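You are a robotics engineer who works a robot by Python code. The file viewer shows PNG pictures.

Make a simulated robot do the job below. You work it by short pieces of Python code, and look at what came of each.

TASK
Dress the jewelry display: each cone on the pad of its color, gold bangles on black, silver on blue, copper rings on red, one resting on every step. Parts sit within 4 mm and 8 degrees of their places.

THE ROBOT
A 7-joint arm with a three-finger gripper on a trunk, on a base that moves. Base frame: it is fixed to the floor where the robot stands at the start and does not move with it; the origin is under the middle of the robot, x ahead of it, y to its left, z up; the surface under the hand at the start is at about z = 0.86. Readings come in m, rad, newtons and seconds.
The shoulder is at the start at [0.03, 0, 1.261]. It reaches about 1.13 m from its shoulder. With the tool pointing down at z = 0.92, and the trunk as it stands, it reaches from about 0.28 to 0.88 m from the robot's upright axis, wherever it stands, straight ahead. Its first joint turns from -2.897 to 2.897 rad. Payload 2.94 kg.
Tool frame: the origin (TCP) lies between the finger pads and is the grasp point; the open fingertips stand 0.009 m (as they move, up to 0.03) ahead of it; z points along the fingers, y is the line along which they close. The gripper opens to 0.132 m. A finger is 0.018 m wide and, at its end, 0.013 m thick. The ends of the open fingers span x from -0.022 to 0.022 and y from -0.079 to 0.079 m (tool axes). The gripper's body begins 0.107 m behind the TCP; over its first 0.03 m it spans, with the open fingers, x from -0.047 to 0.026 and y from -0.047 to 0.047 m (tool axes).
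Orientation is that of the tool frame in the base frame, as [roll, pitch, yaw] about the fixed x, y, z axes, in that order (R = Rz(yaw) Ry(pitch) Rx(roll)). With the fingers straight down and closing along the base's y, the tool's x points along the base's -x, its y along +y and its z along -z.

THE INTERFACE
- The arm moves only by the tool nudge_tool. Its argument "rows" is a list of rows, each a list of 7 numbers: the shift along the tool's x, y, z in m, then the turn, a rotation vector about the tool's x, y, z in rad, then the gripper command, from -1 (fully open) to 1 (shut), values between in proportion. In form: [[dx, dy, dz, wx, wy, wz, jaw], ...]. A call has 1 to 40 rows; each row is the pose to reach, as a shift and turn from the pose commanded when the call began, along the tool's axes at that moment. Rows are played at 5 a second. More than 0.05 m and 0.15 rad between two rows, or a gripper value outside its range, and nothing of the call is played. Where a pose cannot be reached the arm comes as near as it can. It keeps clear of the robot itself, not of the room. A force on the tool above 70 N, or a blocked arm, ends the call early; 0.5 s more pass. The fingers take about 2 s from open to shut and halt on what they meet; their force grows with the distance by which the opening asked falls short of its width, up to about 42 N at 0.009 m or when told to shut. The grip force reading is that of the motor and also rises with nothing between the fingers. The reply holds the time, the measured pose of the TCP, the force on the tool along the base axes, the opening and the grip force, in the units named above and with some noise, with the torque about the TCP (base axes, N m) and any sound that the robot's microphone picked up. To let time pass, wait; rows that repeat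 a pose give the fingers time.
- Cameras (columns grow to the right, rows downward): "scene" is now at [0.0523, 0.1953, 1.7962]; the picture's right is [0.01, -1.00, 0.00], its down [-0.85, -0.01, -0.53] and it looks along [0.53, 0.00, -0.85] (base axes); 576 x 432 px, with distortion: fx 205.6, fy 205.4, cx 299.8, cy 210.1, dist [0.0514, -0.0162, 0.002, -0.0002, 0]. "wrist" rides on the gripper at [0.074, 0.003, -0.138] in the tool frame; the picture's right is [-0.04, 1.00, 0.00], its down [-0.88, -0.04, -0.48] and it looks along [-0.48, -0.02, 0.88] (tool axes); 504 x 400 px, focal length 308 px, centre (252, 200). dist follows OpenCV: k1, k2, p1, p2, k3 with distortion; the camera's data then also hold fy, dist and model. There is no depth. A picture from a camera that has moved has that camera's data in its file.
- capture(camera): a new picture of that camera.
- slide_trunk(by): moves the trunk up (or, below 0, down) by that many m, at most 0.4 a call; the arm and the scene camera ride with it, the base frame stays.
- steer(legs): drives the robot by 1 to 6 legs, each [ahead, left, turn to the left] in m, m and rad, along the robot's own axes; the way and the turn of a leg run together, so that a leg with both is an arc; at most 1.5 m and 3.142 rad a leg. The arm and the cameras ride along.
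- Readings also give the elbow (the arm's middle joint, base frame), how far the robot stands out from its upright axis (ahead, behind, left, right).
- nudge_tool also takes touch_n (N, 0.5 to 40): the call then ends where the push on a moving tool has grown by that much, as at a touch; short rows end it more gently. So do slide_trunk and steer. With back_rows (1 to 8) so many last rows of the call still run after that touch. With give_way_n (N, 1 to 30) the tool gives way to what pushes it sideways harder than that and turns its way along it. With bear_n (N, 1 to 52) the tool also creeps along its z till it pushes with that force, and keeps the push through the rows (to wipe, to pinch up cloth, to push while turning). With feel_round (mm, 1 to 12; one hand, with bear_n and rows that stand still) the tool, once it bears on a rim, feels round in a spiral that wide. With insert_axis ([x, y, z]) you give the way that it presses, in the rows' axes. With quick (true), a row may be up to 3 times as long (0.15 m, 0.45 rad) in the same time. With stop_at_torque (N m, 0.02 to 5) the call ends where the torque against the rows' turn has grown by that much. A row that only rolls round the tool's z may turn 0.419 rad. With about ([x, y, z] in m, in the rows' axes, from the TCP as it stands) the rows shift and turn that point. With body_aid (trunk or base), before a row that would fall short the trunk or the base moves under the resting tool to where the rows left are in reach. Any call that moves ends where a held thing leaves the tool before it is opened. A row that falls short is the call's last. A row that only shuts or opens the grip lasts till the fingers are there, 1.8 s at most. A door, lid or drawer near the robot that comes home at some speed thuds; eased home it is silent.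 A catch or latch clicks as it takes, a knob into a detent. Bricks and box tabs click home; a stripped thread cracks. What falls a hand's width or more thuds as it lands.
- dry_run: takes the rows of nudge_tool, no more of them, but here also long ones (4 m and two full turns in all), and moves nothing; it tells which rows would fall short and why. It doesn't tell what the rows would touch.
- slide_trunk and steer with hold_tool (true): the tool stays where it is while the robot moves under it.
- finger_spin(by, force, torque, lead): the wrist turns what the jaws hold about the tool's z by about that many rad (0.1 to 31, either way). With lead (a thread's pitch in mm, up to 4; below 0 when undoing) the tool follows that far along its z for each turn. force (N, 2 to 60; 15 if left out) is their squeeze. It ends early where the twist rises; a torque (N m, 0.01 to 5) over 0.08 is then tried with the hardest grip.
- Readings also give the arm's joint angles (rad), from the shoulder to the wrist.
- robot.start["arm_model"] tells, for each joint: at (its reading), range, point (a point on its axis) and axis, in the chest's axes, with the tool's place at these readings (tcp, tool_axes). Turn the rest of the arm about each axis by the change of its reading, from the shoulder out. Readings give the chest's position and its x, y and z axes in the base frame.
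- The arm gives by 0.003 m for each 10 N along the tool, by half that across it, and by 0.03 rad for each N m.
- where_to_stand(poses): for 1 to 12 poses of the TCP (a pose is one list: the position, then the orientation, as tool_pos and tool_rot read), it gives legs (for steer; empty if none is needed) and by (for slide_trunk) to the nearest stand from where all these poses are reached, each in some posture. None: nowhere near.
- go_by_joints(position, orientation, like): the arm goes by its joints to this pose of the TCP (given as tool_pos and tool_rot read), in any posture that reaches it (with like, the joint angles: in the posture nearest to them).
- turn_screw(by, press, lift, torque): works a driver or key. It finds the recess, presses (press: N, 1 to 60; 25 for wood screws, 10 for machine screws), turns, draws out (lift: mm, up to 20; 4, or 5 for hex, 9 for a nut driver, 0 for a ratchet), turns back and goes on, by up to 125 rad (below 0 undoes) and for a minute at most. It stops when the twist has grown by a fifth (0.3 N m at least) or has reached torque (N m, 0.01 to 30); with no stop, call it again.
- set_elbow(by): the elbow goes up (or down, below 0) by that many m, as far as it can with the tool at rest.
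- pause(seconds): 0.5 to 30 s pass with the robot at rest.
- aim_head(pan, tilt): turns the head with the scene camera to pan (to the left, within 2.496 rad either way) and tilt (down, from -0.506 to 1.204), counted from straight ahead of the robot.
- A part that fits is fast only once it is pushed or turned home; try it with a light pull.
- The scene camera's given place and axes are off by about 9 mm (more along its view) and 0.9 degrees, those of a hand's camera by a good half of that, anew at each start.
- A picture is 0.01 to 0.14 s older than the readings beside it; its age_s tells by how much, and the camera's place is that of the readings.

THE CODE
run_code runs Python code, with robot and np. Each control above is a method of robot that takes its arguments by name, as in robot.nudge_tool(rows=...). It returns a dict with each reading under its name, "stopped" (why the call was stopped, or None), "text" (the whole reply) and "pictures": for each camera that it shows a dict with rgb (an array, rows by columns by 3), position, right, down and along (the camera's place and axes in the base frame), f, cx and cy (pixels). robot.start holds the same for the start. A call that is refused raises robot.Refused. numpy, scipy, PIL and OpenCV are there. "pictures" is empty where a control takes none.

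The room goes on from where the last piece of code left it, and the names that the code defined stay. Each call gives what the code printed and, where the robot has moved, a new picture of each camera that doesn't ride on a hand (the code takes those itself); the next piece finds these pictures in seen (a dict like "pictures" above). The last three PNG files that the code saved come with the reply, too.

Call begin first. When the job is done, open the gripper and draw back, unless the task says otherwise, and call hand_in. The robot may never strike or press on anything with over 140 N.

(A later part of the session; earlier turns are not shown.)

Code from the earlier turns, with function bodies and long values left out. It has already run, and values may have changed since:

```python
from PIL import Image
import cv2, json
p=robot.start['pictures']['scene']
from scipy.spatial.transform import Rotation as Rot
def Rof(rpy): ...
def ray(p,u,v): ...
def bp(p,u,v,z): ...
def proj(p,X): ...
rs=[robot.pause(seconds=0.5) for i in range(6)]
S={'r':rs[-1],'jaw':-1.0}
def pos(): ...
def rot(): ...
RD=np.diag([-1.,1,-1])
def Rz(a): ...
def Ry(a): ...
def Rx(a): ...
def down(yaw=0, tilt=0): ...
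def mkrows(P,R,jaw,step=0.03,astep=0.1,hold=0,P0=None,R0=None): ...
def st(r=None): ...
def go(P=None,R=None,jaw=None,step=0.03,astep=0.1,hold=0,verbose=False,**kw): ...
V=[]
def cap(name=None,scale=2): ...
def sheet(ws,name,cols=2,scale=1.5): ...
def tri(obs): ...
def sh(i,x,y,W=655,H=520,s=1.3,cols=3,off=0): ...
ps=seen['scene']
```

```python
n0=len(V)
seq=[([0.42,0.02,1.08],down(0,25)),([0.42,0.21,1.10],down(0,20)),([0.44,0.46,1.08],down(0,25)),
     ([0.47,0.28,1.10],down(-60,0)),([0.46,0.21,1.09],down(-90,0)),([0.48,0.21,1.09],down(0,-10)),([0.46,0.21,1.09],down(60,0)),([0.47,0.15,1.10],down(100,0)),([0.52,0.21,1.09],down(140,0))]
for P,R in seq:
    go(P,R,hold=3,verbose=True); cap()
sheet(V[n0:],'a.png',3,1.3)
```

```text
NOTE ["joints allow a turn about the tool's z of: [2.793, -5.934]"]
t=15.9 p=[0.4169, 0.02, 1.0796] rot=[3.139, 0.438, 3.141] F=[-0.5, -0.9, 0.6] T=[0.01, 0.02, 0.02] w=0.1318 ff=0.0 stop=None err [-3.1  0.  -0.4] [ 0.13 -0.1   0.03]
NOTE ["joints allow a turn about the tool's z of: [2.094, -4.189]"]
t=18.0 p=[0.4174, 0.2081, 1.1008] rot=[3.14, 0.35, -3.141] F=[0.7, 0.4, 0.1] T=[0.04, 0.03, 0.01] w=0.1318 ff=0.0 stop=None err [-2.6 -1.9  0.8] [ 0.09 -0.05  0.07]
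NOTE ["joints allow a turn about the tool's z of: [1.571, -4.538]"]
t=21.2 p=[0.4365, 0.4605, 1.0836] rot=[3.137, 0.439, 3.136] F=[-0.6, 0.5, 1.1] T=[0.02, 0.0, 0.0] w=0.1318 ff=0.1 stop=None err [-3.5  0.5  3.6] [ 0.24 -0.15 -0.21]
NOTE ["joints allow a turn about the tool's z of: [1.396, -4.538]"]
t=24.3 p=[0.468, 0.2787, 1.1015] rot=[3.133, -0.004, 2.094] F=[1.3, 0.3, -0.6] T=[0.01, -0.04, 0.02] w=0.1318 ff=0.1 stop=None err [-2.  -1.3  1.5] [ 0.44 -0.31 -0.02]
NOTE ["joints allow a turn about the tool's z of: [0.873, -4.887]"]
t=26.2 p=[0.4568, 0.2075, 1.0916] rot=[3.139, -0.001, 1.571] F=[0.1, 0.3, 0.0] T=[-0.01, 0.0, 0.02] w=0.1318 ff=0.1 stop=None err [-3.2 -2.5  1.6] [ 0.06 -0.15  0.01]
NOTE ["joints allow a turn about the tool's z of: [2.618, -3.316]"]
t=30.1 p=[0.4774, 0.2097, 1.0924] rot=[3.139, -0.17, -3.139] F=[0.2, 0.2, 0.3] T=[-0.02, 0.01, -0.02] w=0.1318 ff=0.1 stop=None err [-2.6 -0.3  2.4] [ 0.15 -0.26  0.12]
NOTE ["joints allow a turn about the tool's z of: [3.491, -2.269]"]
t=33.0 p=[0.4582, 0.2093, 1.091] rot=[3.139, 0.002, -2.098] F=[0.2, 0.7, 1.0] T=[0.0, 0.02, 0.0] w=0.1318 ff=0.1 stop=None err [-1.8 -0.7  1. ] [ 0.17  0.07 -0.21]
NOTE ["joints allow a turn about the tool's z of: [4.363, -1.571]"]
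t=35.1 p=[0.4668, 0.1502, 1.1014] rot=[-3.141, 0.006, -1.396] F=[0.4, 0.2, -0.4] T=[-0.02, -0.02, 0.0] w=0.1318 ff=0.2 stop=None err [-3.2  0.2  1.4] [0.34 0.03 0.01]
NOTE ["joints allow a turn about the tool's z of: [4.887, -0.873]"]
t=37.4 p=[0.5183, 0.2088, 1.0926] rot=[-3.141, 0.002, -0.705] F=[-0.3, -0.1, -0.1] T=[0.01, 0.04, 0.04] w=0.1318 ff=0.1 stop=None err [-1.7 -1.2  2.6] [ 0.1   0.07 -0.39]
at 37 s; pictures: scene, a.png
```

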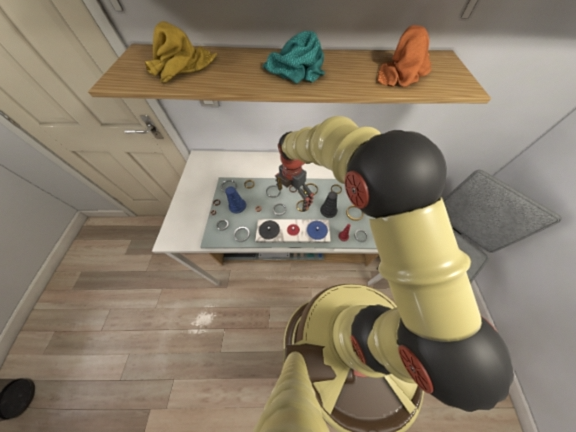

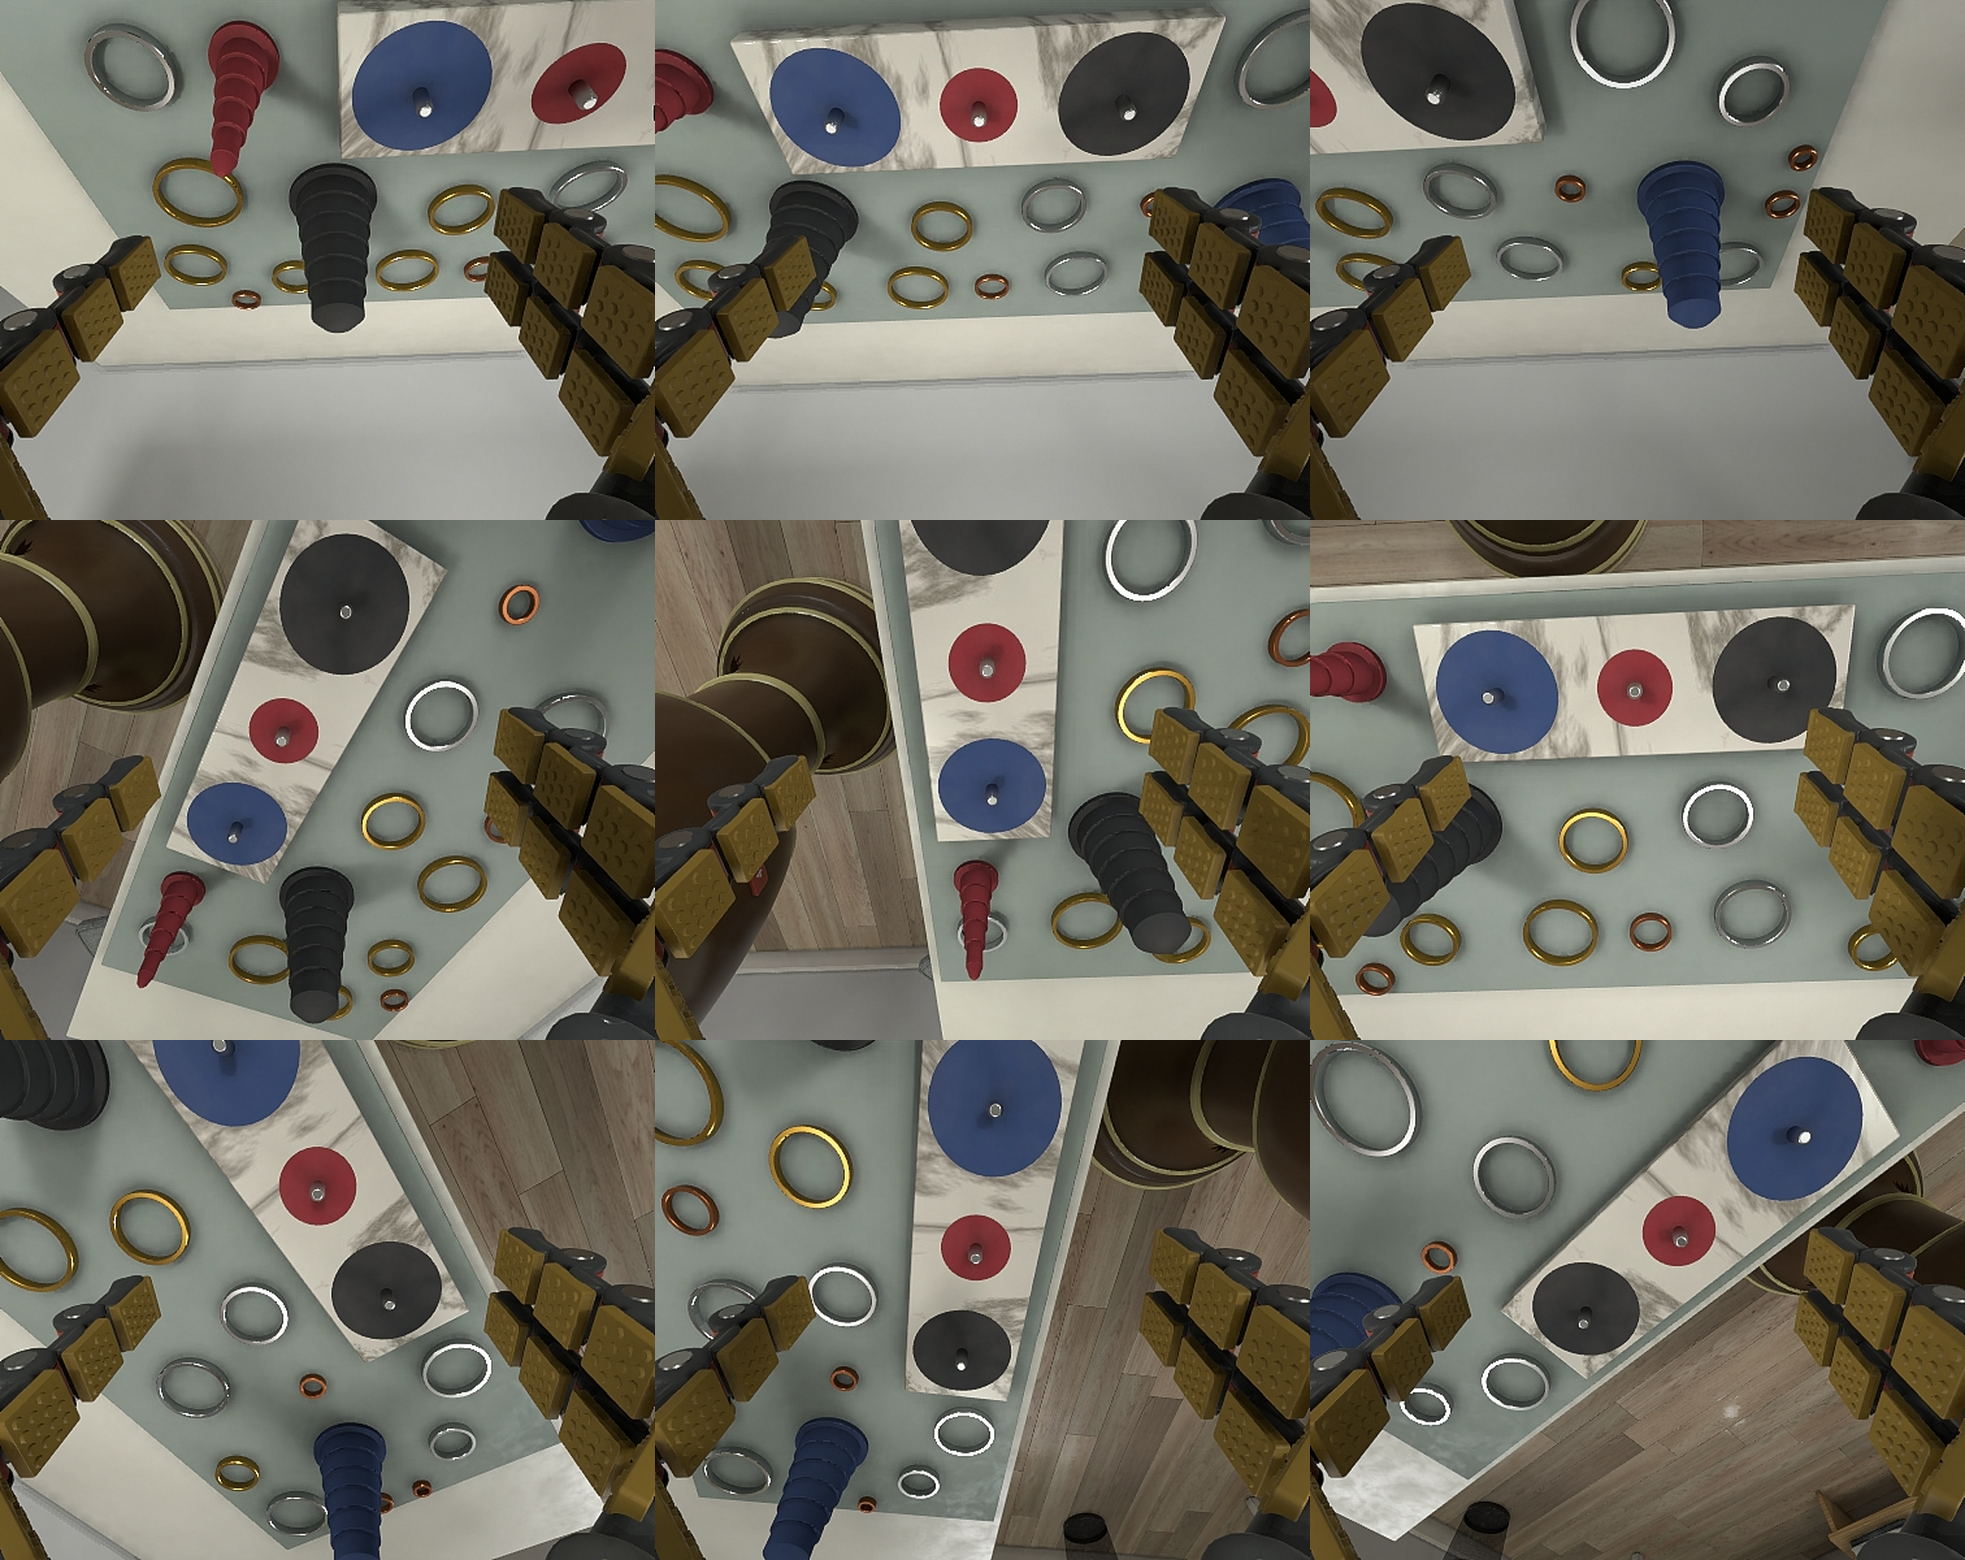

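```python
from scipy.optimize import least_squares
from scipy import ndimage as ndi
def camRT(w):
    R=np.stack([w['right'],w['down'],w['along']],1); U,_,Vt=np.linalg.svd(R); return U@Vt,np.array(w['position'])
# nominal camera in tool frame
cs=[(w['tR'].T@camRT(w)[0], w['tR'].T@(camRT(w)[1]-w['tp'])) for w in V]
Rc0=Rot.from_matrix([c[0] for c in cs]).mean().as_matrix(); tc0=np.mean([c[1] for c in cs],0)
print(Rc0.round(4),tc0.round(4),np.std([c[1] for c in cs],0))
HE=np.zeros(6); FOC=[308.3]
def cam(w,he=None,dv=None):
    he=HE if he is None else he
    R,t=camRT(w)
    t=t+R@he[:3]; R=R@Rot.from_rotvec(he[3:]).as_matrix()
    if dv is None: dv=w.get('dv')
    if dv is not None:
        t=t+dv[:3]; R=Rot.from_rotvec(dv[3:]).as_matrix()@R
    return R,t
def P2(c,X):
    Y=(np.atleast_2d(X)-c[1])@c[0]
    return np.stack([252+FOC[0]*Y[:,0]/Y[:,2],200+FOC[0]*Y[:,1]/Y[:,2]],-1)
def RAY(c,uv):
    uv=np.atleast_2d(uv); return np.stack([(uv[:,0]-252)/FOC[0],(uv[:,1]-200)/FOC[0],np.ones(len(uv))],-1)@c[0].T
def BP(c,uv,z):
    d=RAY(c,uv); return c[1]+d*((z-c[1][2])/d[:,2])[:,None]
def samp(img,uv):
    return np.stack([ndi.map_coordinates(img[...,k].astype(float),[uv[...,1],uv[...,0]],order=1,mode='nearest') for k in range(img.shape[2])],-1)
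# finger mask for open hand
stack=np.stack([w['rgb'] for w in V]).astype(float)
fm=np.zeros((400,504),np.uint8)
cv2.fillPoly(fm,[np.array([(0,232),(38,215),(40,198),(70,196),(98,176),(122,178),(128,212),(100,245),(98,255),(64,283),(62,300),(25,342),(40,400),(0,400)])],1)
cv2.fillPoly(fm,[np.array([(378,140),(420,140),(470,160),(504,180),(504,400),(412,400),(430,372),(462,368),(425,305),(396,265),(368,222),(372,190),(380,188)])],1)
def padpts(w,cen,rad,z):
    c=cam(w); img=w['rgb']
    a=np.linspace(0,2*np.pi,72,endpoint=False); e=np.stack([np.cos(a),np.sin(a),0*a],1)
    C=np.array([cen[0],cen[1],z])
    if ((C-c[1])@c[0][:,2])<0.05: return np.zeros((0,2))
    p0=P2(c,C+rad*e); p1=P2(c,C+(rad+0.001)*e); n=p1-p0; n/=np.linalg.norm(n,axis=1)[:,None]
    s=np.arange(-SR,SR+.01,0.25); out=[]
    for i in range(len(a)):
        uv=p0[i]+s[:,None]*n[i]
        if uv.min()<1 or uv[:,0].max()>502 or uv[:,1].max()>398: continue
        if fm[uv[:,1].astype(int),uv[:,0].astype(int)].any(): continue
        g=samp(img,uv)[:,1]
        d=ndi.gaussian_filter1d(g,2.5,order=1)*4
        k=np.argmax(d)
        if d[k]<15 or k<2 or k>len(s)-3: continue
        dk=0.5*(d[k-1]-d[k+1])/(d[k-1]-2*d[k]+d[k+1])
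        out.append(p0[i]+(s[k]+dk*0.25)*n[i])
    return np.array(out).reshape(-1,2)
pads=np.array([[0.462,0.09,0.052],[0.462,0.207,0.03],[0.462,0.323,0.052]]); zp=0.895
for it,SR in enumerate([14,8,4,3]):
    obs=[(i,j,padpts(w,pads[j,:2],pads[j,2],zp)) for i,w in enumerate(V) for j in range(3)]
    obs=[o for o in obs if len(o[2])>15]
    def res(x):
        he=x[:6]; pd=x[6:15].reshape(3,3); z=x[15]; out=[]
        for i,j,uv in obs:
            c=cam(V[i],he,np.zeros(6)); X=BP(c,uv,z); out.append((np.hypot(X[:,0]-pd[j,0],X[:,1]-pd[j,1])-pd[j,2])*1000)
        return np.concatenate(out)
    so=least_squares(res,np.r_[HE,pads.ravel(),zp],loss='soft_l1',f_scale=0.7,x_scale=0.001)
    HE=so.x[:6]; pads=so.x[6:15].reshape(3,3); zp=so.x[15]
    print(it,len(so.fun),np.median(abs(so.fun)),so.fun.std(),(HE[:3]*1000).round(2),np.degrees(HE[3:]).round(2),pads.round(4).tolist(),round(zp,4))
for i,j,uv in obs:
    X=BP(cam(V[i]),uv,zp)
    f=least_squares(lambda q:(np.hypot(X[:,0]-q[0],X[:,1]-q[1])-q[2])*1000,pads[j],loss='soft_l1',f_scale=0.3)
    print(i,j,len(uv),((f.x-pads[j])*1000).round(2),f.fun.std().round(2))
```

```text
[[-0.0431 -0.8786 -0.4756]
 [ 0.9991 -0.0384 -0.0196]
 [-0.001  -0.476   0.8794]] [ 0.0742  0.0034 -0.1373] [0.00089135 0.00101734 0.00105687]
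0 2627 0.6260141788489264 0.8622487465046703 [3.49 0.26 7.34] [ 0.32 -0.2  -0.09] [[0.4631, 0.0939, 0.0506], [0.4628, 0.2086, 0.0312], [0.4627, 0.3231, 0.0505]] 0.8943
1 2678 0.6231728617328915 0.8218741827809001 [3.51 0.3  7.34] [ 0.33 -0.2  -0.1 ] [[0.4631, 0.0939, 0.0506], [0.4628, 0.2085, 0.0312], [0.4627, 0.3231, 0.0505]] 0.8943
2 2703 0.6182044356021626 0.8198434182577564 [3.55 0.33 7.37] [ 0.33 -0.21 -0.1 ] [[0.4631, 0.0939, 0.0506], [0.4628, 0.2085, 0.0312], [0.4626, 0.3231, 0.0505]] 0.8943
3 2708 0.6175091262257161 0.8191535219261753 [3.56 0.33 7.36] [ 0.33 -0.21 -0.1 ] [[0.4631, 0.0939, 0.0506], [0.4628, 0.2085, 0.0312], [0.4626, 0.3231, 0.0505]] 0.8943
0 0 72 [-0.32 -1.31  0.01] 0.2
0 1 72 [-0.23 -1.44 -0.08] 0.13
0 2 72 [-0.37 -1.68 -0.09] 0.16
1 0 33 [ 0.51 -1.01  0.2 ] 0.12
1 1 72 [ 0.38 -0.64  0.14] 0.12
1 2 72 [ 0.18 -0.2   0.18] 0.13
2 1 72 [-0.13  1.45 -0.01] 0.12
2 2 72 [-0.27  1.32 -0.06] 0.14
3 0 72 [ 0.62 -1.23  0.09] 0.14
3 1 72 [ 0.55 -1.12  0.06] 0.11
3 2 60 [ 0.38 -1.21  0.03] 0.12
4 0 63 [-0.25  0.87  0.08] 0.14
4 1 72 [-0.27  0.81  0.05] 0.13
4 2 23 [-0.28  0.77  0.05] 0.09
5 0 72 [0.02 0.88 0.13] 0.15
5 1 72 [0.08 0.94 0.04] 0.14
5 2 23 [ 0.18  0.44 -0.21] 0.1
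6 0 72 [ 0.04 -0.18 -0.1 ] 0.13
6 1 72 [ 0.01 -0.74 -0.11] 0.13
7 0 72 [-0.07  1.37  0.19] 0.15
7 1 72 [-0.16  1.7   0.08] 0.12
7 2 72 [-0.31  1.82  0.1 ] 0.14
8 1 22 [ 0.1   0.99 -0.11] 0.09
8 2 67 [-0.08  1.09  0.17] 0.15
9 0 72 [0.68 0.21 0.07] 0.22
9 1 72 [0.83 0.24 0.01] 0.14
9 2 72 [0.89 0.3  0.11] 0.11
10 0 72 [-0.57 -0.88  0.22] 0.17
10 1 72 [-0.52 -0.62  0.11] 0.11
10 2 28 [-0.61 -0.39  0.17] 0.09
11 0 72 [-0.45 -0.8   0.03] 0.14
11 1 72 [-0.43 -0.96 -0.08] 0.11
11 2 63 [-0.53 -1.32 -0.12] 0.12
12 0 38 [-1.61  0.09  0.04] 0.11
12 1 72 [-1.5  -0.37 -0.12] 0.11
12 2 72 [-1.57 -1.19 -0.23] 0.17
13 0 56 [ 0.49  0.68 -0.03] 0.15
13 1 72 [ 0.7   0.38 -0.08] 0.14
13 2 72 [ 0.86  0.01 -0.07] 0.19
14 0 72 [-0.01  0.53 -0.03] 0.12
14 1 72 [ 0.02  0.29 -0.04] 0.11
14 2 72 [ 0.02  0.   -0.06] 0.18
at 37 s; pictures: none, as the robot has not moved
```

```python
for w,c in zip(V,cs): print(((c[1]-tc0)*1000).round(1),np.degrees(Rot.from_matrix(c[0]@Rc0.T).as_rotvec()).round(2), ((camRT(w)[1]-w['tp']-w['tR']@tc0)*1000).round(1))
def camT(w,he):
    R=w['tR']@Rc0; t=w['tp']+w['tR']@tc0
    return R@Rot.from_rotvec(he[3:]).as_matrix(), t+R@he[:3]
def res(x):
    he=x[:6]; pd=x[6:15].reshape(3,3); z=x[15]; out=[]
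    for i,j,uv in obs:
        c=camT(V[i],he); X=BP(c,uv,z); out.append((np.hypot(X[:,0]-pd[j,0],X[:,1]-pd[j,1])-pd[j,2])*1000)
    return np.concatenate(out)
so=least_squares(res,np.r_[HE,pads.ravel(),zp],loss='soft_l1',f_scale=0.7,x_scale=0.001)
print(np.median(abs(so.fun)),so.fun.std(),(so.x[:3]*1000).round(2),np.degrees(so.x[3:6]).round(2),so.x[6:].round(4))
```

```text
[ 0.8 -1.3  1.2] [-0.05  0.02  0.04] [-0.8 -1.3 -1.2]
[ 0.5 -0.3 -0.7] [-0.03 -0.09 -0.03] [-0.5 -0.3  0.7]
[-1.3 -0.1  1.4] [-0.04  0.11  0.07] [ 0.9 -0.1 -1.7]
[ 0.4 -0.7  0.7] [-0.02 -0.15  0.05] [-0.5 -0.7 -0.6]
[ 0.4  1.2 -0.2] [-0.07 -0.11  0.07] [-0.3  1.2  0.3]
[-1.9  1.3 -1.1] [ 0.04  0.   -0.01] [1.9 1.3 1.1]
[ 0.1  0.6 -0.1] [-0.04  0.05 -0.05] [-0.1  0.6  0. ]
[ 0.8  1.2 -2.2] [-0.02  0.07 -0.11] [-1.5  1.2  1.8]
[ 1.2 -1.  -0.8] [0.04 0.06 0.06] [-1.5 -1.   0.2]
[ 0.4 -0.1 -0.8] [ 0.08 -0.07  0.07] [-0.3  0.3  0.8]
[ 0.2 -0.7 -1.1] [ 0.05 -0.07 -0.01] [-0.7  0.2  1.1]
[-0.5 -1.4  1.3] [0.06 0.05 0.06] [ 0.2 -1.4 -1.4]
[0.8 2.  0.8] [ 0.03  0.   -0.  ] [-2.1  0.4 -0.8]
[-0.3 -0.4  1.3] [ 0.08  0.05 -0.1 ] [ 0.3  0.4 -1.3]
[-1.6 -0.6  0.3] [-0.11  0.09 -0.11] [-0.8  1.5 -0.3]
0.3935345288650638 0.6046091881777382 [2.13 2.03 4.21] [ 0.33 -0.05  0.16] [0.4631 0.0937 0.0508 0.4632 0.2087 0.0313 0.4633 0.3238 0.0508 0.8965]
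at 37 s; pictures: none, as the robot has not moved
```

```python
def camB(w,he,a,b):
    R1=w['tR']@Rc0; t1=w['tp']+w['tR']@tc0; R2,t2=camRT(w)
    R=Rot.from_rotvec(b*Rot.from_matrix(R2@R1.T).as_rotvec()).as_matrix()@R1; t=t1+a*(t2-t1)
    return R@Rot.from_rotvec(he[3:]).as_matrix(), t+R@he[:3]
for a,b,ff in [(0,0,0),(0,0,1),(0.3,0.3,0),(0.5,0.5,0),(0,1,0),(0.3,0,0),(-0.3,0,0)]:
    def res(x):
        FOC[0]=308.3+ff*x[16]*1000
        he=x[:6]; pd=x[6:15].reshape(3,3); z=x[15]; out=[]
        for i,j,uv in obs:
            c=camB(V[i],he,a,b); X=BP(c,uv,z); out.append((np.hypot(X[:,0]-pd[j,0],X[:,1]-pd[j,1])-pd[j,2])*1000)
        return np.concatenate(out)
    so=least_squares(res,np.r_[HE,pads.ravel(),zp,0],x_scale=0.001)
    print(a,b,ff,so.fun.std().round(3),(so.x[:3]*1000).round(2),np.degrees(so.x[3:6]).round(2),so.x[6:].round(4))
FOC[0]=308.3
def crop(w,box,s,rot180=True,gamma=1.0):
    im=Image.fromarray((255*(w['rgb']/255.)**gamma).astype(np.uint8)).crop(box); im=im.resize((im.width*s,im.height*s),Image.BICUBIC)
    return im.rotate(180) if rot180 else im
def hcat(ims,name):
    im=Image.new('RGB',(sum(i.width for i in ims),max(i.height for i in ims))); x=0
    for i in ims: im.paste(i,(x,0)); x+=i.width
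    im.save(name)
hcat([crop(V[6],(150,5,225,145),7,gamma=.7),crop(V[6],(212,120,300,260),7,gamma=.5),crop(V[8],(245,118,330,258),7,gamma=.6)],'a.png')
```

```text
0 0 0 0.602 [2.17 2.   4.16] [ 0.32 -0.06  0.16] [0.4631 0.0937 0.0508 0.4632 0.2088 0.0313 0.4633 0.3239 0.0508 0.8965
 0.    ]
0 0 1 0.594 [2.24 2.12 1.29] [ 0.35 -0.07  0.16] [0.4631 0.0937 0.0508 0.4632 0.2088 0.0314 0.4634 0.3238 0.0508 0.8963
 0.0028]
0.3 0.3 0 0.549 [2.45 1.51 5.11] [ 0.32 -0.09  0.09] [0.4631 0.0938 0.0508 0.4631 0.2087 0.0313 0.4631 0.3236 0.0507 0.8958
 0.    ]
0.5 0.5 0 0.577 [2.63 1.19 5.74] [ 0.33 -0.11  0.04] [0.4631 0.0938 0.0507 0.463  0.2087 0.0313 0.4629 0.3235 0.0506 0.8953
 0.    ]
0 1 0 0.669 [2.81 1.93 5.26] [ 0.39 -0.16  0.05] [0.4632 0.0934 0.0509 0.4631 0.2084 0.0313 0.4632 0.3234 0.0508 0.8954
 0.    ]
0.3 0 0 0.577 [2.26 1.53 4.77] [ 0.3  -0.06  0.13] [0.463  0.0939 0.0508 0.4631 0.2088 0.0313 0.4631 0.3238 0.0507 0.8961
 0.    ]
-0.3 0 0 0.729 [2.1  2.47 3.56] [ 0.34 -0.06  0.2 ] [0.4631 0.0936 0.0509 0.4633 0.2087 0.0314 0.4635 0.324  0.0508 0.8968
 0.    ]
at 37 s; pictures: a.png
```

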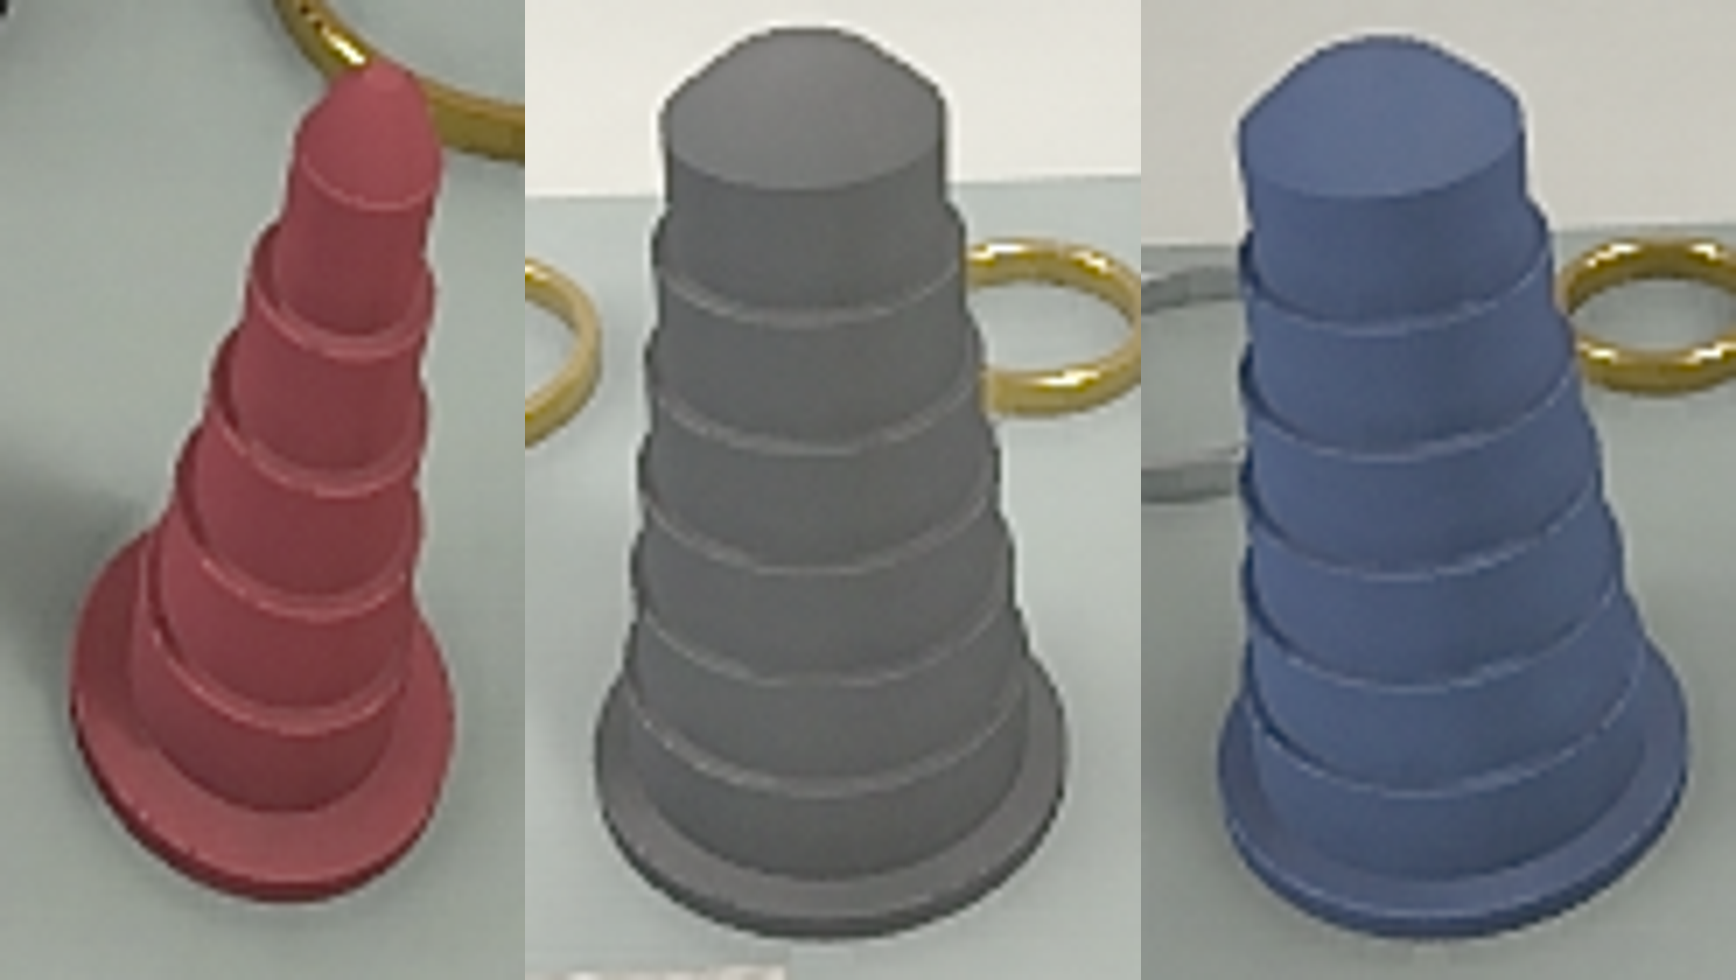

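```python
A_=0.25
def res(x):
    he=x[:6]; pd=x[6:15].reshape(3,3); z=x[15]; out=[]
    for i,j,uv in obs:
        c=camB(V[i],he,A_,A_); X=BP(c,uv,z); out.append((np.hypot(X[:,0]-pd[j,0],X[:,1]-pd[j,1])-pd[j,2])*1000)
    return np.concatenate(out)
so=least_squares(res,np.r_[HE,pads.ravel(),zp],x_scale=0.001)
HE=so.x[:6]; pads=so.x[6:15].reshape(3,3); zp=so.x[15]
def cam(w,he=None,dv=None):
    R,t=camB(w,HE if he is None else he,A_,A_)
    if dv is None: dv=w.get('dv')
    if dv is not None:
        t=t+dv[:3]; R=Rot.from_rotvec(dv[3:]).as_matrix()@R
    return R,t
# per-view corrections from the pads
for i,w in enumerate(V):
    ob=[o for o in obs if o[0]==i]
    def rv(d):
        c=cam(w,None,d); out=[d[:3]/0.0007,d[3:]/0.001]
        for _,j,uv in ob:
            X=BP(c,uv,zp); out.append((np.hypot(X[:,0]-pads[j,0],X[:,1]-pads[j,1])-pads[j,2])/0.0005)
        return np.concatenate(out)
    w['dv']=least_squares(rv,np.zeros(6),x_scale=0.001).x
def contours(f,level):
    # subpixel crossing points
    g=f-level; out=[]
    m=(g[:,:-1]*g[:,1:]<0); v,u=np.nonzero(m); out.append(np.stack([u+g[v,u]/(g[v,u]-g[v,u+1]),v],1))
    m=(g[:-1]*g[1:]<0); v,u=np.nonzero(m); out.append(np.stack([u,v+g[v,u]/(g[v,u]-g[v+1,u])],1))
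    return np.concatenate(out)
def score(w,col):
    I=w['rgb'].astype(float); R,G,B=I[...,0],I[...,1],I[...,2]
    if col=='blue': return (B-R)/(R+B+20),0.11
    if col=='red': return (R-G)/(R+G+20),0.13
    if col=='black': return -G,-68
def profile(q,n):
    Rf,tf,r1,dr,hs,ht,rt=q
    zs=[0,tf/2,tf]; rr=[Rf,Rf,Rf]
    for k in range(n):
        for s in np.linspace(0,1,7): zs.append(tf+hs*(k+s)); rr.append(r1-dr*k)
    for s in np.linspace(0,1,7)[1:]: zs.append(tf+hs*n+ht*s); rr.append((r1-dr*(n-1))*(1-s)+rt*s)
    return np.array(zs),np.array(rr)
def silres(c,uv,cen,zs,rr,ax=None):
    d=RAY(c,uv); t=(cen[2]+zs[None,:]-c[1][2])/d[:,2:3]
    X=c[1][0]+t*d[:,0:1]-cen[0]; Y=c[1][1]+t*d[:,1:2]-cen[1]
    if ax is not None: X=X-ax[0]*zs; Y=Y-ax[1]*zs
    rho=np.hypot(X,Y); k=np.argmin(rho-rr,1); i=np.arange(len(k))
    # scale to distance across the ray
    e=np.stack([X[i,k],Y[i,k]],1)/rho[i,k][:,None]; sl=(e*d[:,:2]).sum(1)/d[:,2]
    return (rho[i,k]-rr[k])/np.sqrt(1+sl**2)
CONE={'black':dict(n=6,c=[0.586,0.026,0.875],q=[0.043,0.005,0.036,0.003,0.021,0.012,0.01]),
      'blue':dict(n=6,c=[0.608,0.50,0.875],q=[0.043,0.005,0.036,0.003,0.021,0.012,0.01]),
      'red':dict(n=5,c=[0.443,-0.03,0.875],q=[0.026,0.005,0.019,0.003,0.021,0.012,0.003])}
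fmd=cv2.dilate(fm,np.ones((3,3),np.uint8))
for col,C in CONE.items():
    pts=[]
    for w in V:
        uv=contours(*score(w,col)); uv=uv[fmd[uv[:,1].astype(int),uv[:,0].astype(int)]==0]; pts.append(uv)
    x=np.r_[C['c'],C['q']]
    for thr in (0.008,0.004,0.002,0.0015):
        ob=[]
        for w,uv in zip(V,pts):
            c=cam(w); d=RAY(c,uv); uv=uv[d[:,2]<-0.1]
            if len(uv)==0: continue
            e=silres(c,uv,x[:3],*profile(x[3:],C['n'])); k=abs(e)<thr
            if k.sum()>40: ob.append((c,uv[k]))
        f=least_squares(lambda x:np.concatenate([silres(c,uv,x[:3],*profile(x[3:],C['n'])) for c,uv in ob])*1000,x,loss='soft_l1',f_scale=0.4,x_scale=0.001)
        x=f.x
    print(col,len(ob),len(f.fun),f.fun.std().round(2),x[:3].round(4),(x[3:]*1000).round(1))
    C['c']=x[:3]; C['q']=x[3:]
def overlay(w,box,s,curves,gamma=.7):
    im=np.array(crop(w,box,s,False,gamma)); c=cam(w)
    for X in curves:
        uv=(P2(c,X)-box[:2]+0.5)*s-0.5
        for u,v in uv: 
            if 0<=u<im.shape[1] and 0<=v<im.shape[0]: cv2.circle(im,(int(round(u)),int(round(v))),1,(0,255,0),-1)
    return Image.fromarray(im)
def circ(c,r,n=60):
    a=np.linspace(0,2*np.pi,n,endpoint=False); return np.array(c)+r*np.stack([np.cos(a),np.sin(a),0*a],1)
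def conecurves(C,c=None):
    Rf,tf,r1,dr,hs,ht,rt=C['q']; c=np.array(C['c'] if c is None else c); e=np.array([0,0,1.]); n=C['n']
    return [circ(c,Rf),circ(c+e*tf,Rf)]+[circ(c+e*(tf+hs*(k+1)),r1-dr*k,40) for k in range(n)]+[circ(c+e*(tf+hs*n+ht),rt,20)]
hcat([overlay(V[6],(150,5,225,145),7,conecurves(CONE['red'])).rotate(180),overlay(V[6],(212,120,300,260),7,conecurves(CONE['black']),.5).rotate(180),overlay(V[8],(245,118,330,258),7,conecurves(CONE['blue'])).rotate(180)],'a.png')
```

```text
black 12 3145 0.26 [0.5875 0.026  0.8725] [44.9  5.6 36.9  3.  22.1  6.9 14.9]
blue 9 2057 0.27 [0.6101 0.5025 0.873 ] [44.9  5.1 37.1  3.1 22.2  8.1 12.5]
red 10 2140 0.19 [ 0.4409 -0.0348  0.8732] [25.4  5.5 17.6  2.5 22.   9.6  4.6]
at 37 s; pictures: a.png
```

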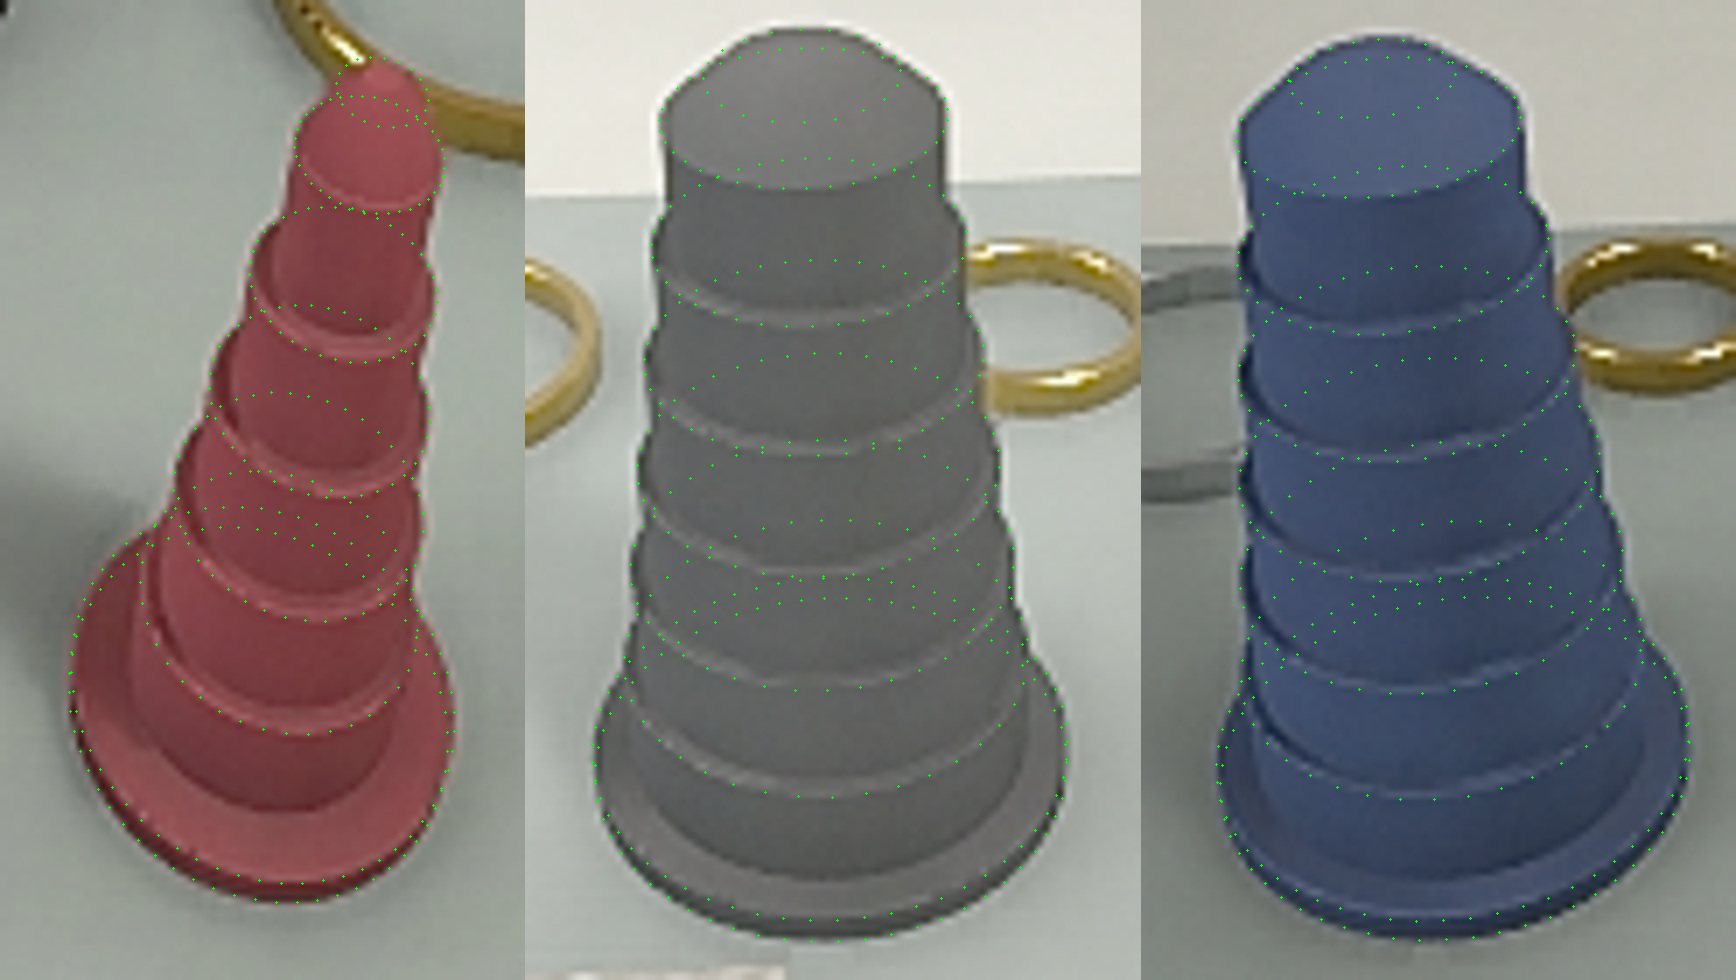

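```python
def ortho(w,x0,x1,y0,y1,z,res_=0.0005):
    xs=np.arange(x1,x0,-res_); ys=np.arange(y1,y0,-res_)
    X=np.stack([*np.meshgrid(xs,ys,indexing='ij'),np.full((len(xs),len(ys)),z)],-1).reshape(-1,3)
    c=cam(w); dep=(X-c[1])@c[0][:,2]; uv=P2(c,X).astype(np.float32).reshape(len(xs),len(ys),2)
    im=cv2.remap(w['rgb'],uv[...,0],uv[...,1],cv2.INTER_CUBIC)
    ok=cv2.remap(1-fmd,uv[...,0],uv[...,1],cv2.INTER_NEAREST)>0
    ok&=dep.reshape(ok.shape)>0.02
    return im,ok
ims=[ortho(w,0.38,0.82,-0.24,0.66,0.877) for w in V]
stk=np.stack([np.where(ok[...,None],im.astype(np.float32),np.nan) for im,ok in ims])
import warnings; warnings.simplefilter('ignore')
med=np.nan_to_num(np.nanmedian(stk,0)).astype(np.uint8).copy()
for x in np.arange(0.4,0.81,0.05):
    v=int((0.82-x)/0.0005); cv2.line(med,(0,v),(15,v),(255,0,0),1); cv2.putText(med,f'{x:.2f}',(16,v+5),0,0.5,(255,0,0),1)
for y in np.arange(-0.2,0.66,0.05):
    u=int((0.66-y)/0.0005); cv2.line(med,(u,0),(u,15),(255,0,0),1); cv2.putText(med,f'{y:.2f}',(u-15,30),0,0.5,(255,0,0),1)
Image.fromarray(med).save('a.png')
```

```text
at 37 s; pictures: a.png
```

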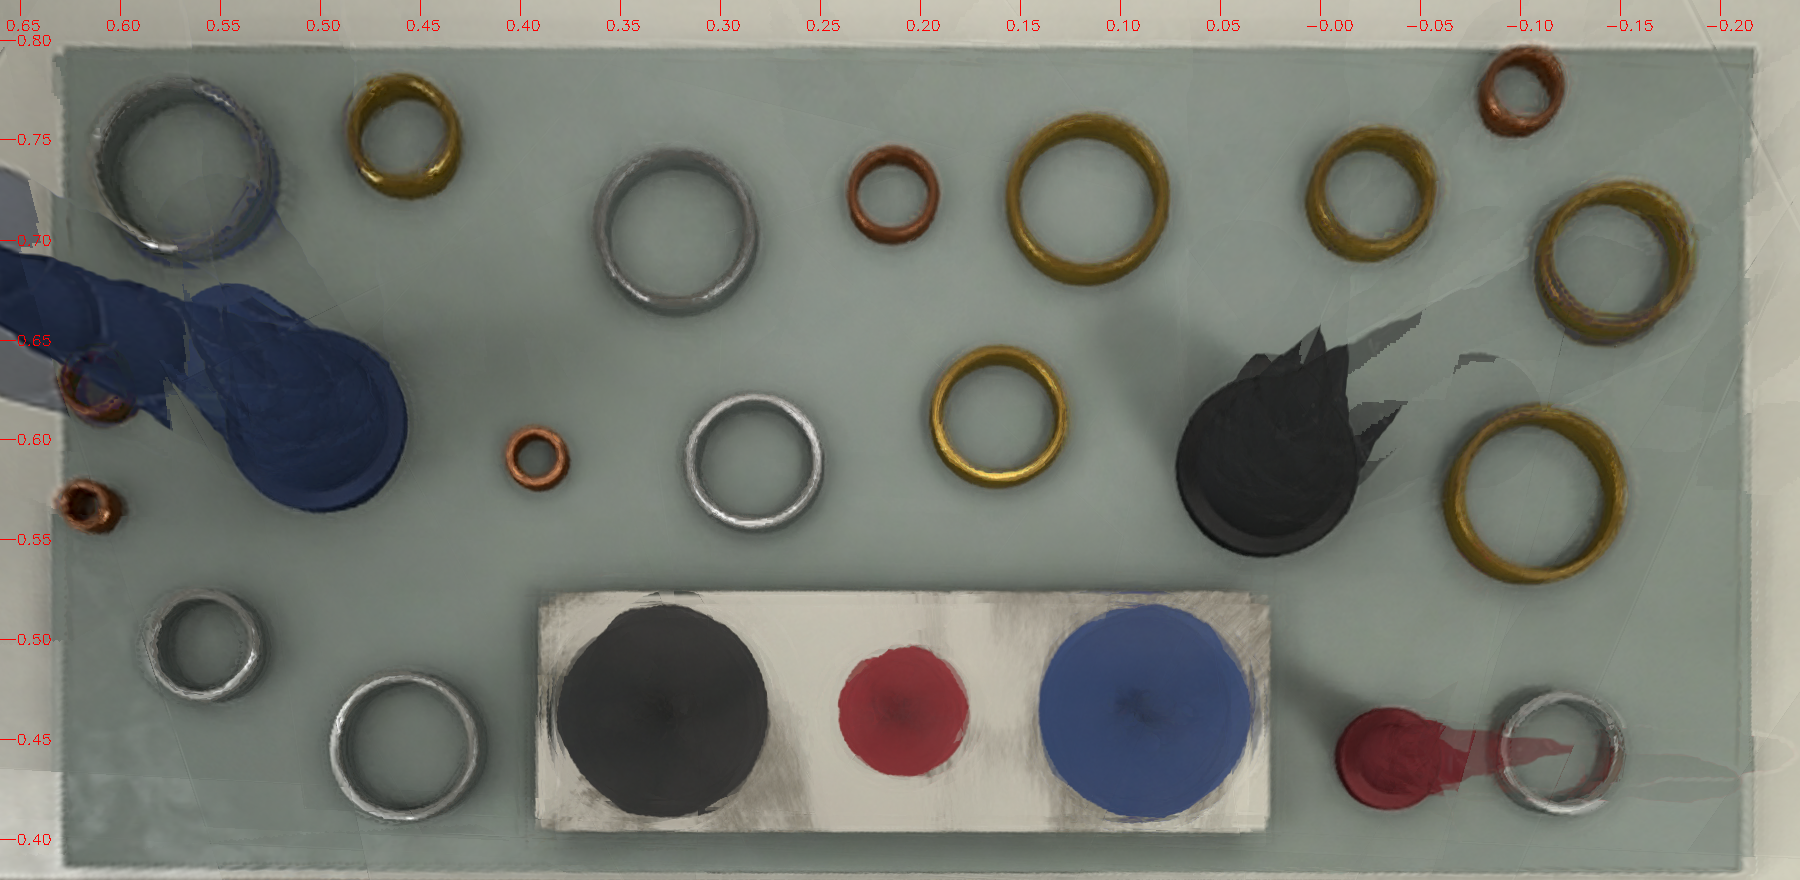

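```python
RING={'G1':[0.573,-0.1075,44.5],'G2':[0.721,0.1165,41],'G3':[0.689,-0.1475,38],'G4':[0.612,0.1605,35],'G5':[0.7235,-0.026,32],'G6':[0.7525,0.458,29],
'S1':[0.735,0.5685,44.5],'S2':[0.7045,0.322,41],'S3':[0.447,0.457,38],'S4':[0.5895,0.283,35],'S5':[0.444,-0.121,32],'S6':[0.498,0.558,29],
'C1':[0.723,0.2135,23],'C2':[0.7745,-0.1005,20.5],'C3':[0.626,0.612,18],'C4':[0.591,0.3915,15.5],'C5':[0.5675,0.6155,13]}
go([0.47,0.0,1.12],down(0),hold=2,verbose=True)
r=robot.steer(legs=[[0,0.21,0]]); S['r']=r; print(r['text'])
S['cp']=pos(); S['cR']=rot()
w=cap('a.png')
```

```text
NOTE ["joints allow a turn about the tool's z of: [2.967, -2.967]"]
t=42.9 p=[0.4672, -0.0008, 1.122] rot=[3.139, 0.0, 3.139] F=[-0.4, 0.9, 0.2] T=[-0.01, 0.0, 0.01] w=0.1318 ff=0.1 stop=None err [-2.8 -0.8  2. ] [ 0.15 -0.   -0.15]
t: 44.8
tool_pos: [0.4672, 0.2076, 1.1219]
tool_rot: [3.138, 0.0, 3.139]
ft_force: [-0.4, 0.3, 0.1]
wrist_torque: [-0.02, 0.0, -0.03]
grip_width: 0.1318
finger_force: 0.1
joint angles: [0.014, -0.3, 0.873, 1.696, 0.007, 0.867, -0.017]
elbow: [0.1203, 0.2119, 1.6269]
trunk travel left (down, up): [-0.31, 0.23]
robot x, y, heading: [0.0008, 0.2102, 0.004]
stands out: [0.518, 0.27, 0.271, 0.27]
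chest position: [0.0046, 0.212, 1.2457]
chest axes: [[1.0, -0.0004, -0.003], [0.0004, 1.0, 0.0003], [0.003, -0.0003, 1.0]]
head pan, tilt: [0.012, 1.005]
at 45 s; pictures: scene, a.png
```

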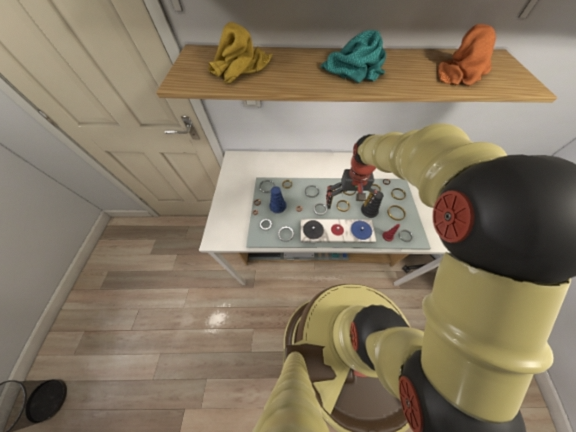

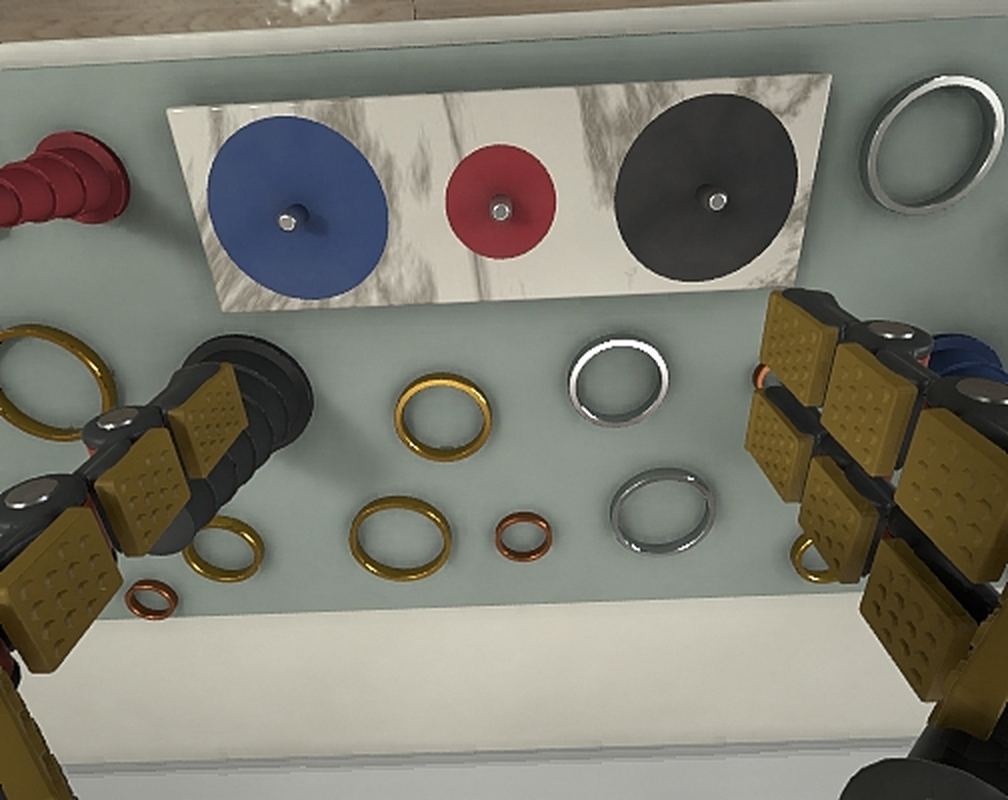

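```python
SR=5
def padfit(w,js=(0,1,2)):
    out={}
    for j in js:
        uv=padpts(w,pads[j,:2],pads[j,2],zp)
        if len(uv)<15: continue
        X=BP(cam(w),uv,zp)
        f=least_squares(lambda q:(np.hypot(X[:,0]-q[0],X[:,1]-q[1])-q[2])*1000,pads[j],loss='soft_l1',f_scale=0.3)
        out[j]=f.x; print('pad',j,len(uv),((f.x-pads[j])*1000).round(2),f.fun.std().round(2))
    return out
padfit(w)
n0=len(V); GV=[]
for jaw in (-0.6,-0.3,0,0.3,0.6,0.9):
    r=go(jaw=jaw,hold=3); print(jaw,st()); GV.append(cap())
sheet(GV,'a.png',3,1.3)
```

```text
pad 0 72 [-0.17  0.29 -0.03] 0.11
pad 1 72 [-0.08  0.18 -0.05] 0.13
pad 2 72 [-0.02  0.17  0.03] 0.15
NOTE ["joints allow a turn about the tool's z of: [2.967, -2.967]"]
-0.6 t=46.7 p=[0.4662, 0.2104, 1.1206] rot=[3.139, -0.002, 3.139] F=[0.1, 0.2, -0.1] T=[0.01, 0.01, -0.02] w=0.1062 ff=0.0 stop=None
NOTE ["joints allow a turn about the tool's z of: [2.967, -2.967]"]
-0.3 t=48.3 p=[0.4666, 0.2104, 1.1207] rot=[3.139, -0.002, 3.139] F=[-0.2, 0.0, 0.0] T=[-0.01, -0.01, -0.04] w=0.0861 ff=0.1 stop=None
NOTE ["joints allow a turn about the tool's z of: [2.967, -2.967]"]
0 t=49.9 p=[0.4667, 0.21, 1.1207] rot=[3.14, -0.001, 3.14] F=[0.4, -0.3, 0.4] T=[0.02, -0.04, 0.02] w=0.0661 ff=0.1 stop=None
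NOTE ["joints allow a turn about the tool's z of: [2.967, -2.967]"]
0.3 t=51.5 p=[0.4663, 0.2102, 1.1213] rot=[3.14, -0.003, 3.14] F=[0.3, 0.0, 0.0] T=[0.0, -0.03, 0.01] w=0.0459 ff=0.1 stop=None
NOTE ["joints allow a turn about the tool's z of: [2.967, -2.967]"]
0.6 t=53.1 p=[0.4665, 0.2102, 1.1213] rot=[3.14, 0.007, 3.139] F=[0.4, 0.4, 0.0] T=[-0.02, -0.03, -0.01] w=0.0258 ff=0.0 stop=None
NOTE ["joints allow a turn about the tool's z of: [2.967, -2.967]"]
0.9 t=54.5 p=[0.4667, 0.2102, 1.1208] rot=[3.14, 0.005, 3.139] F=[-0.3, 0.2, 0.6] T=[0.01, -0.01, 0.0] w=0.0061 ff=0.1 stop=None
at 55 s; pictures: scene, a.png
```

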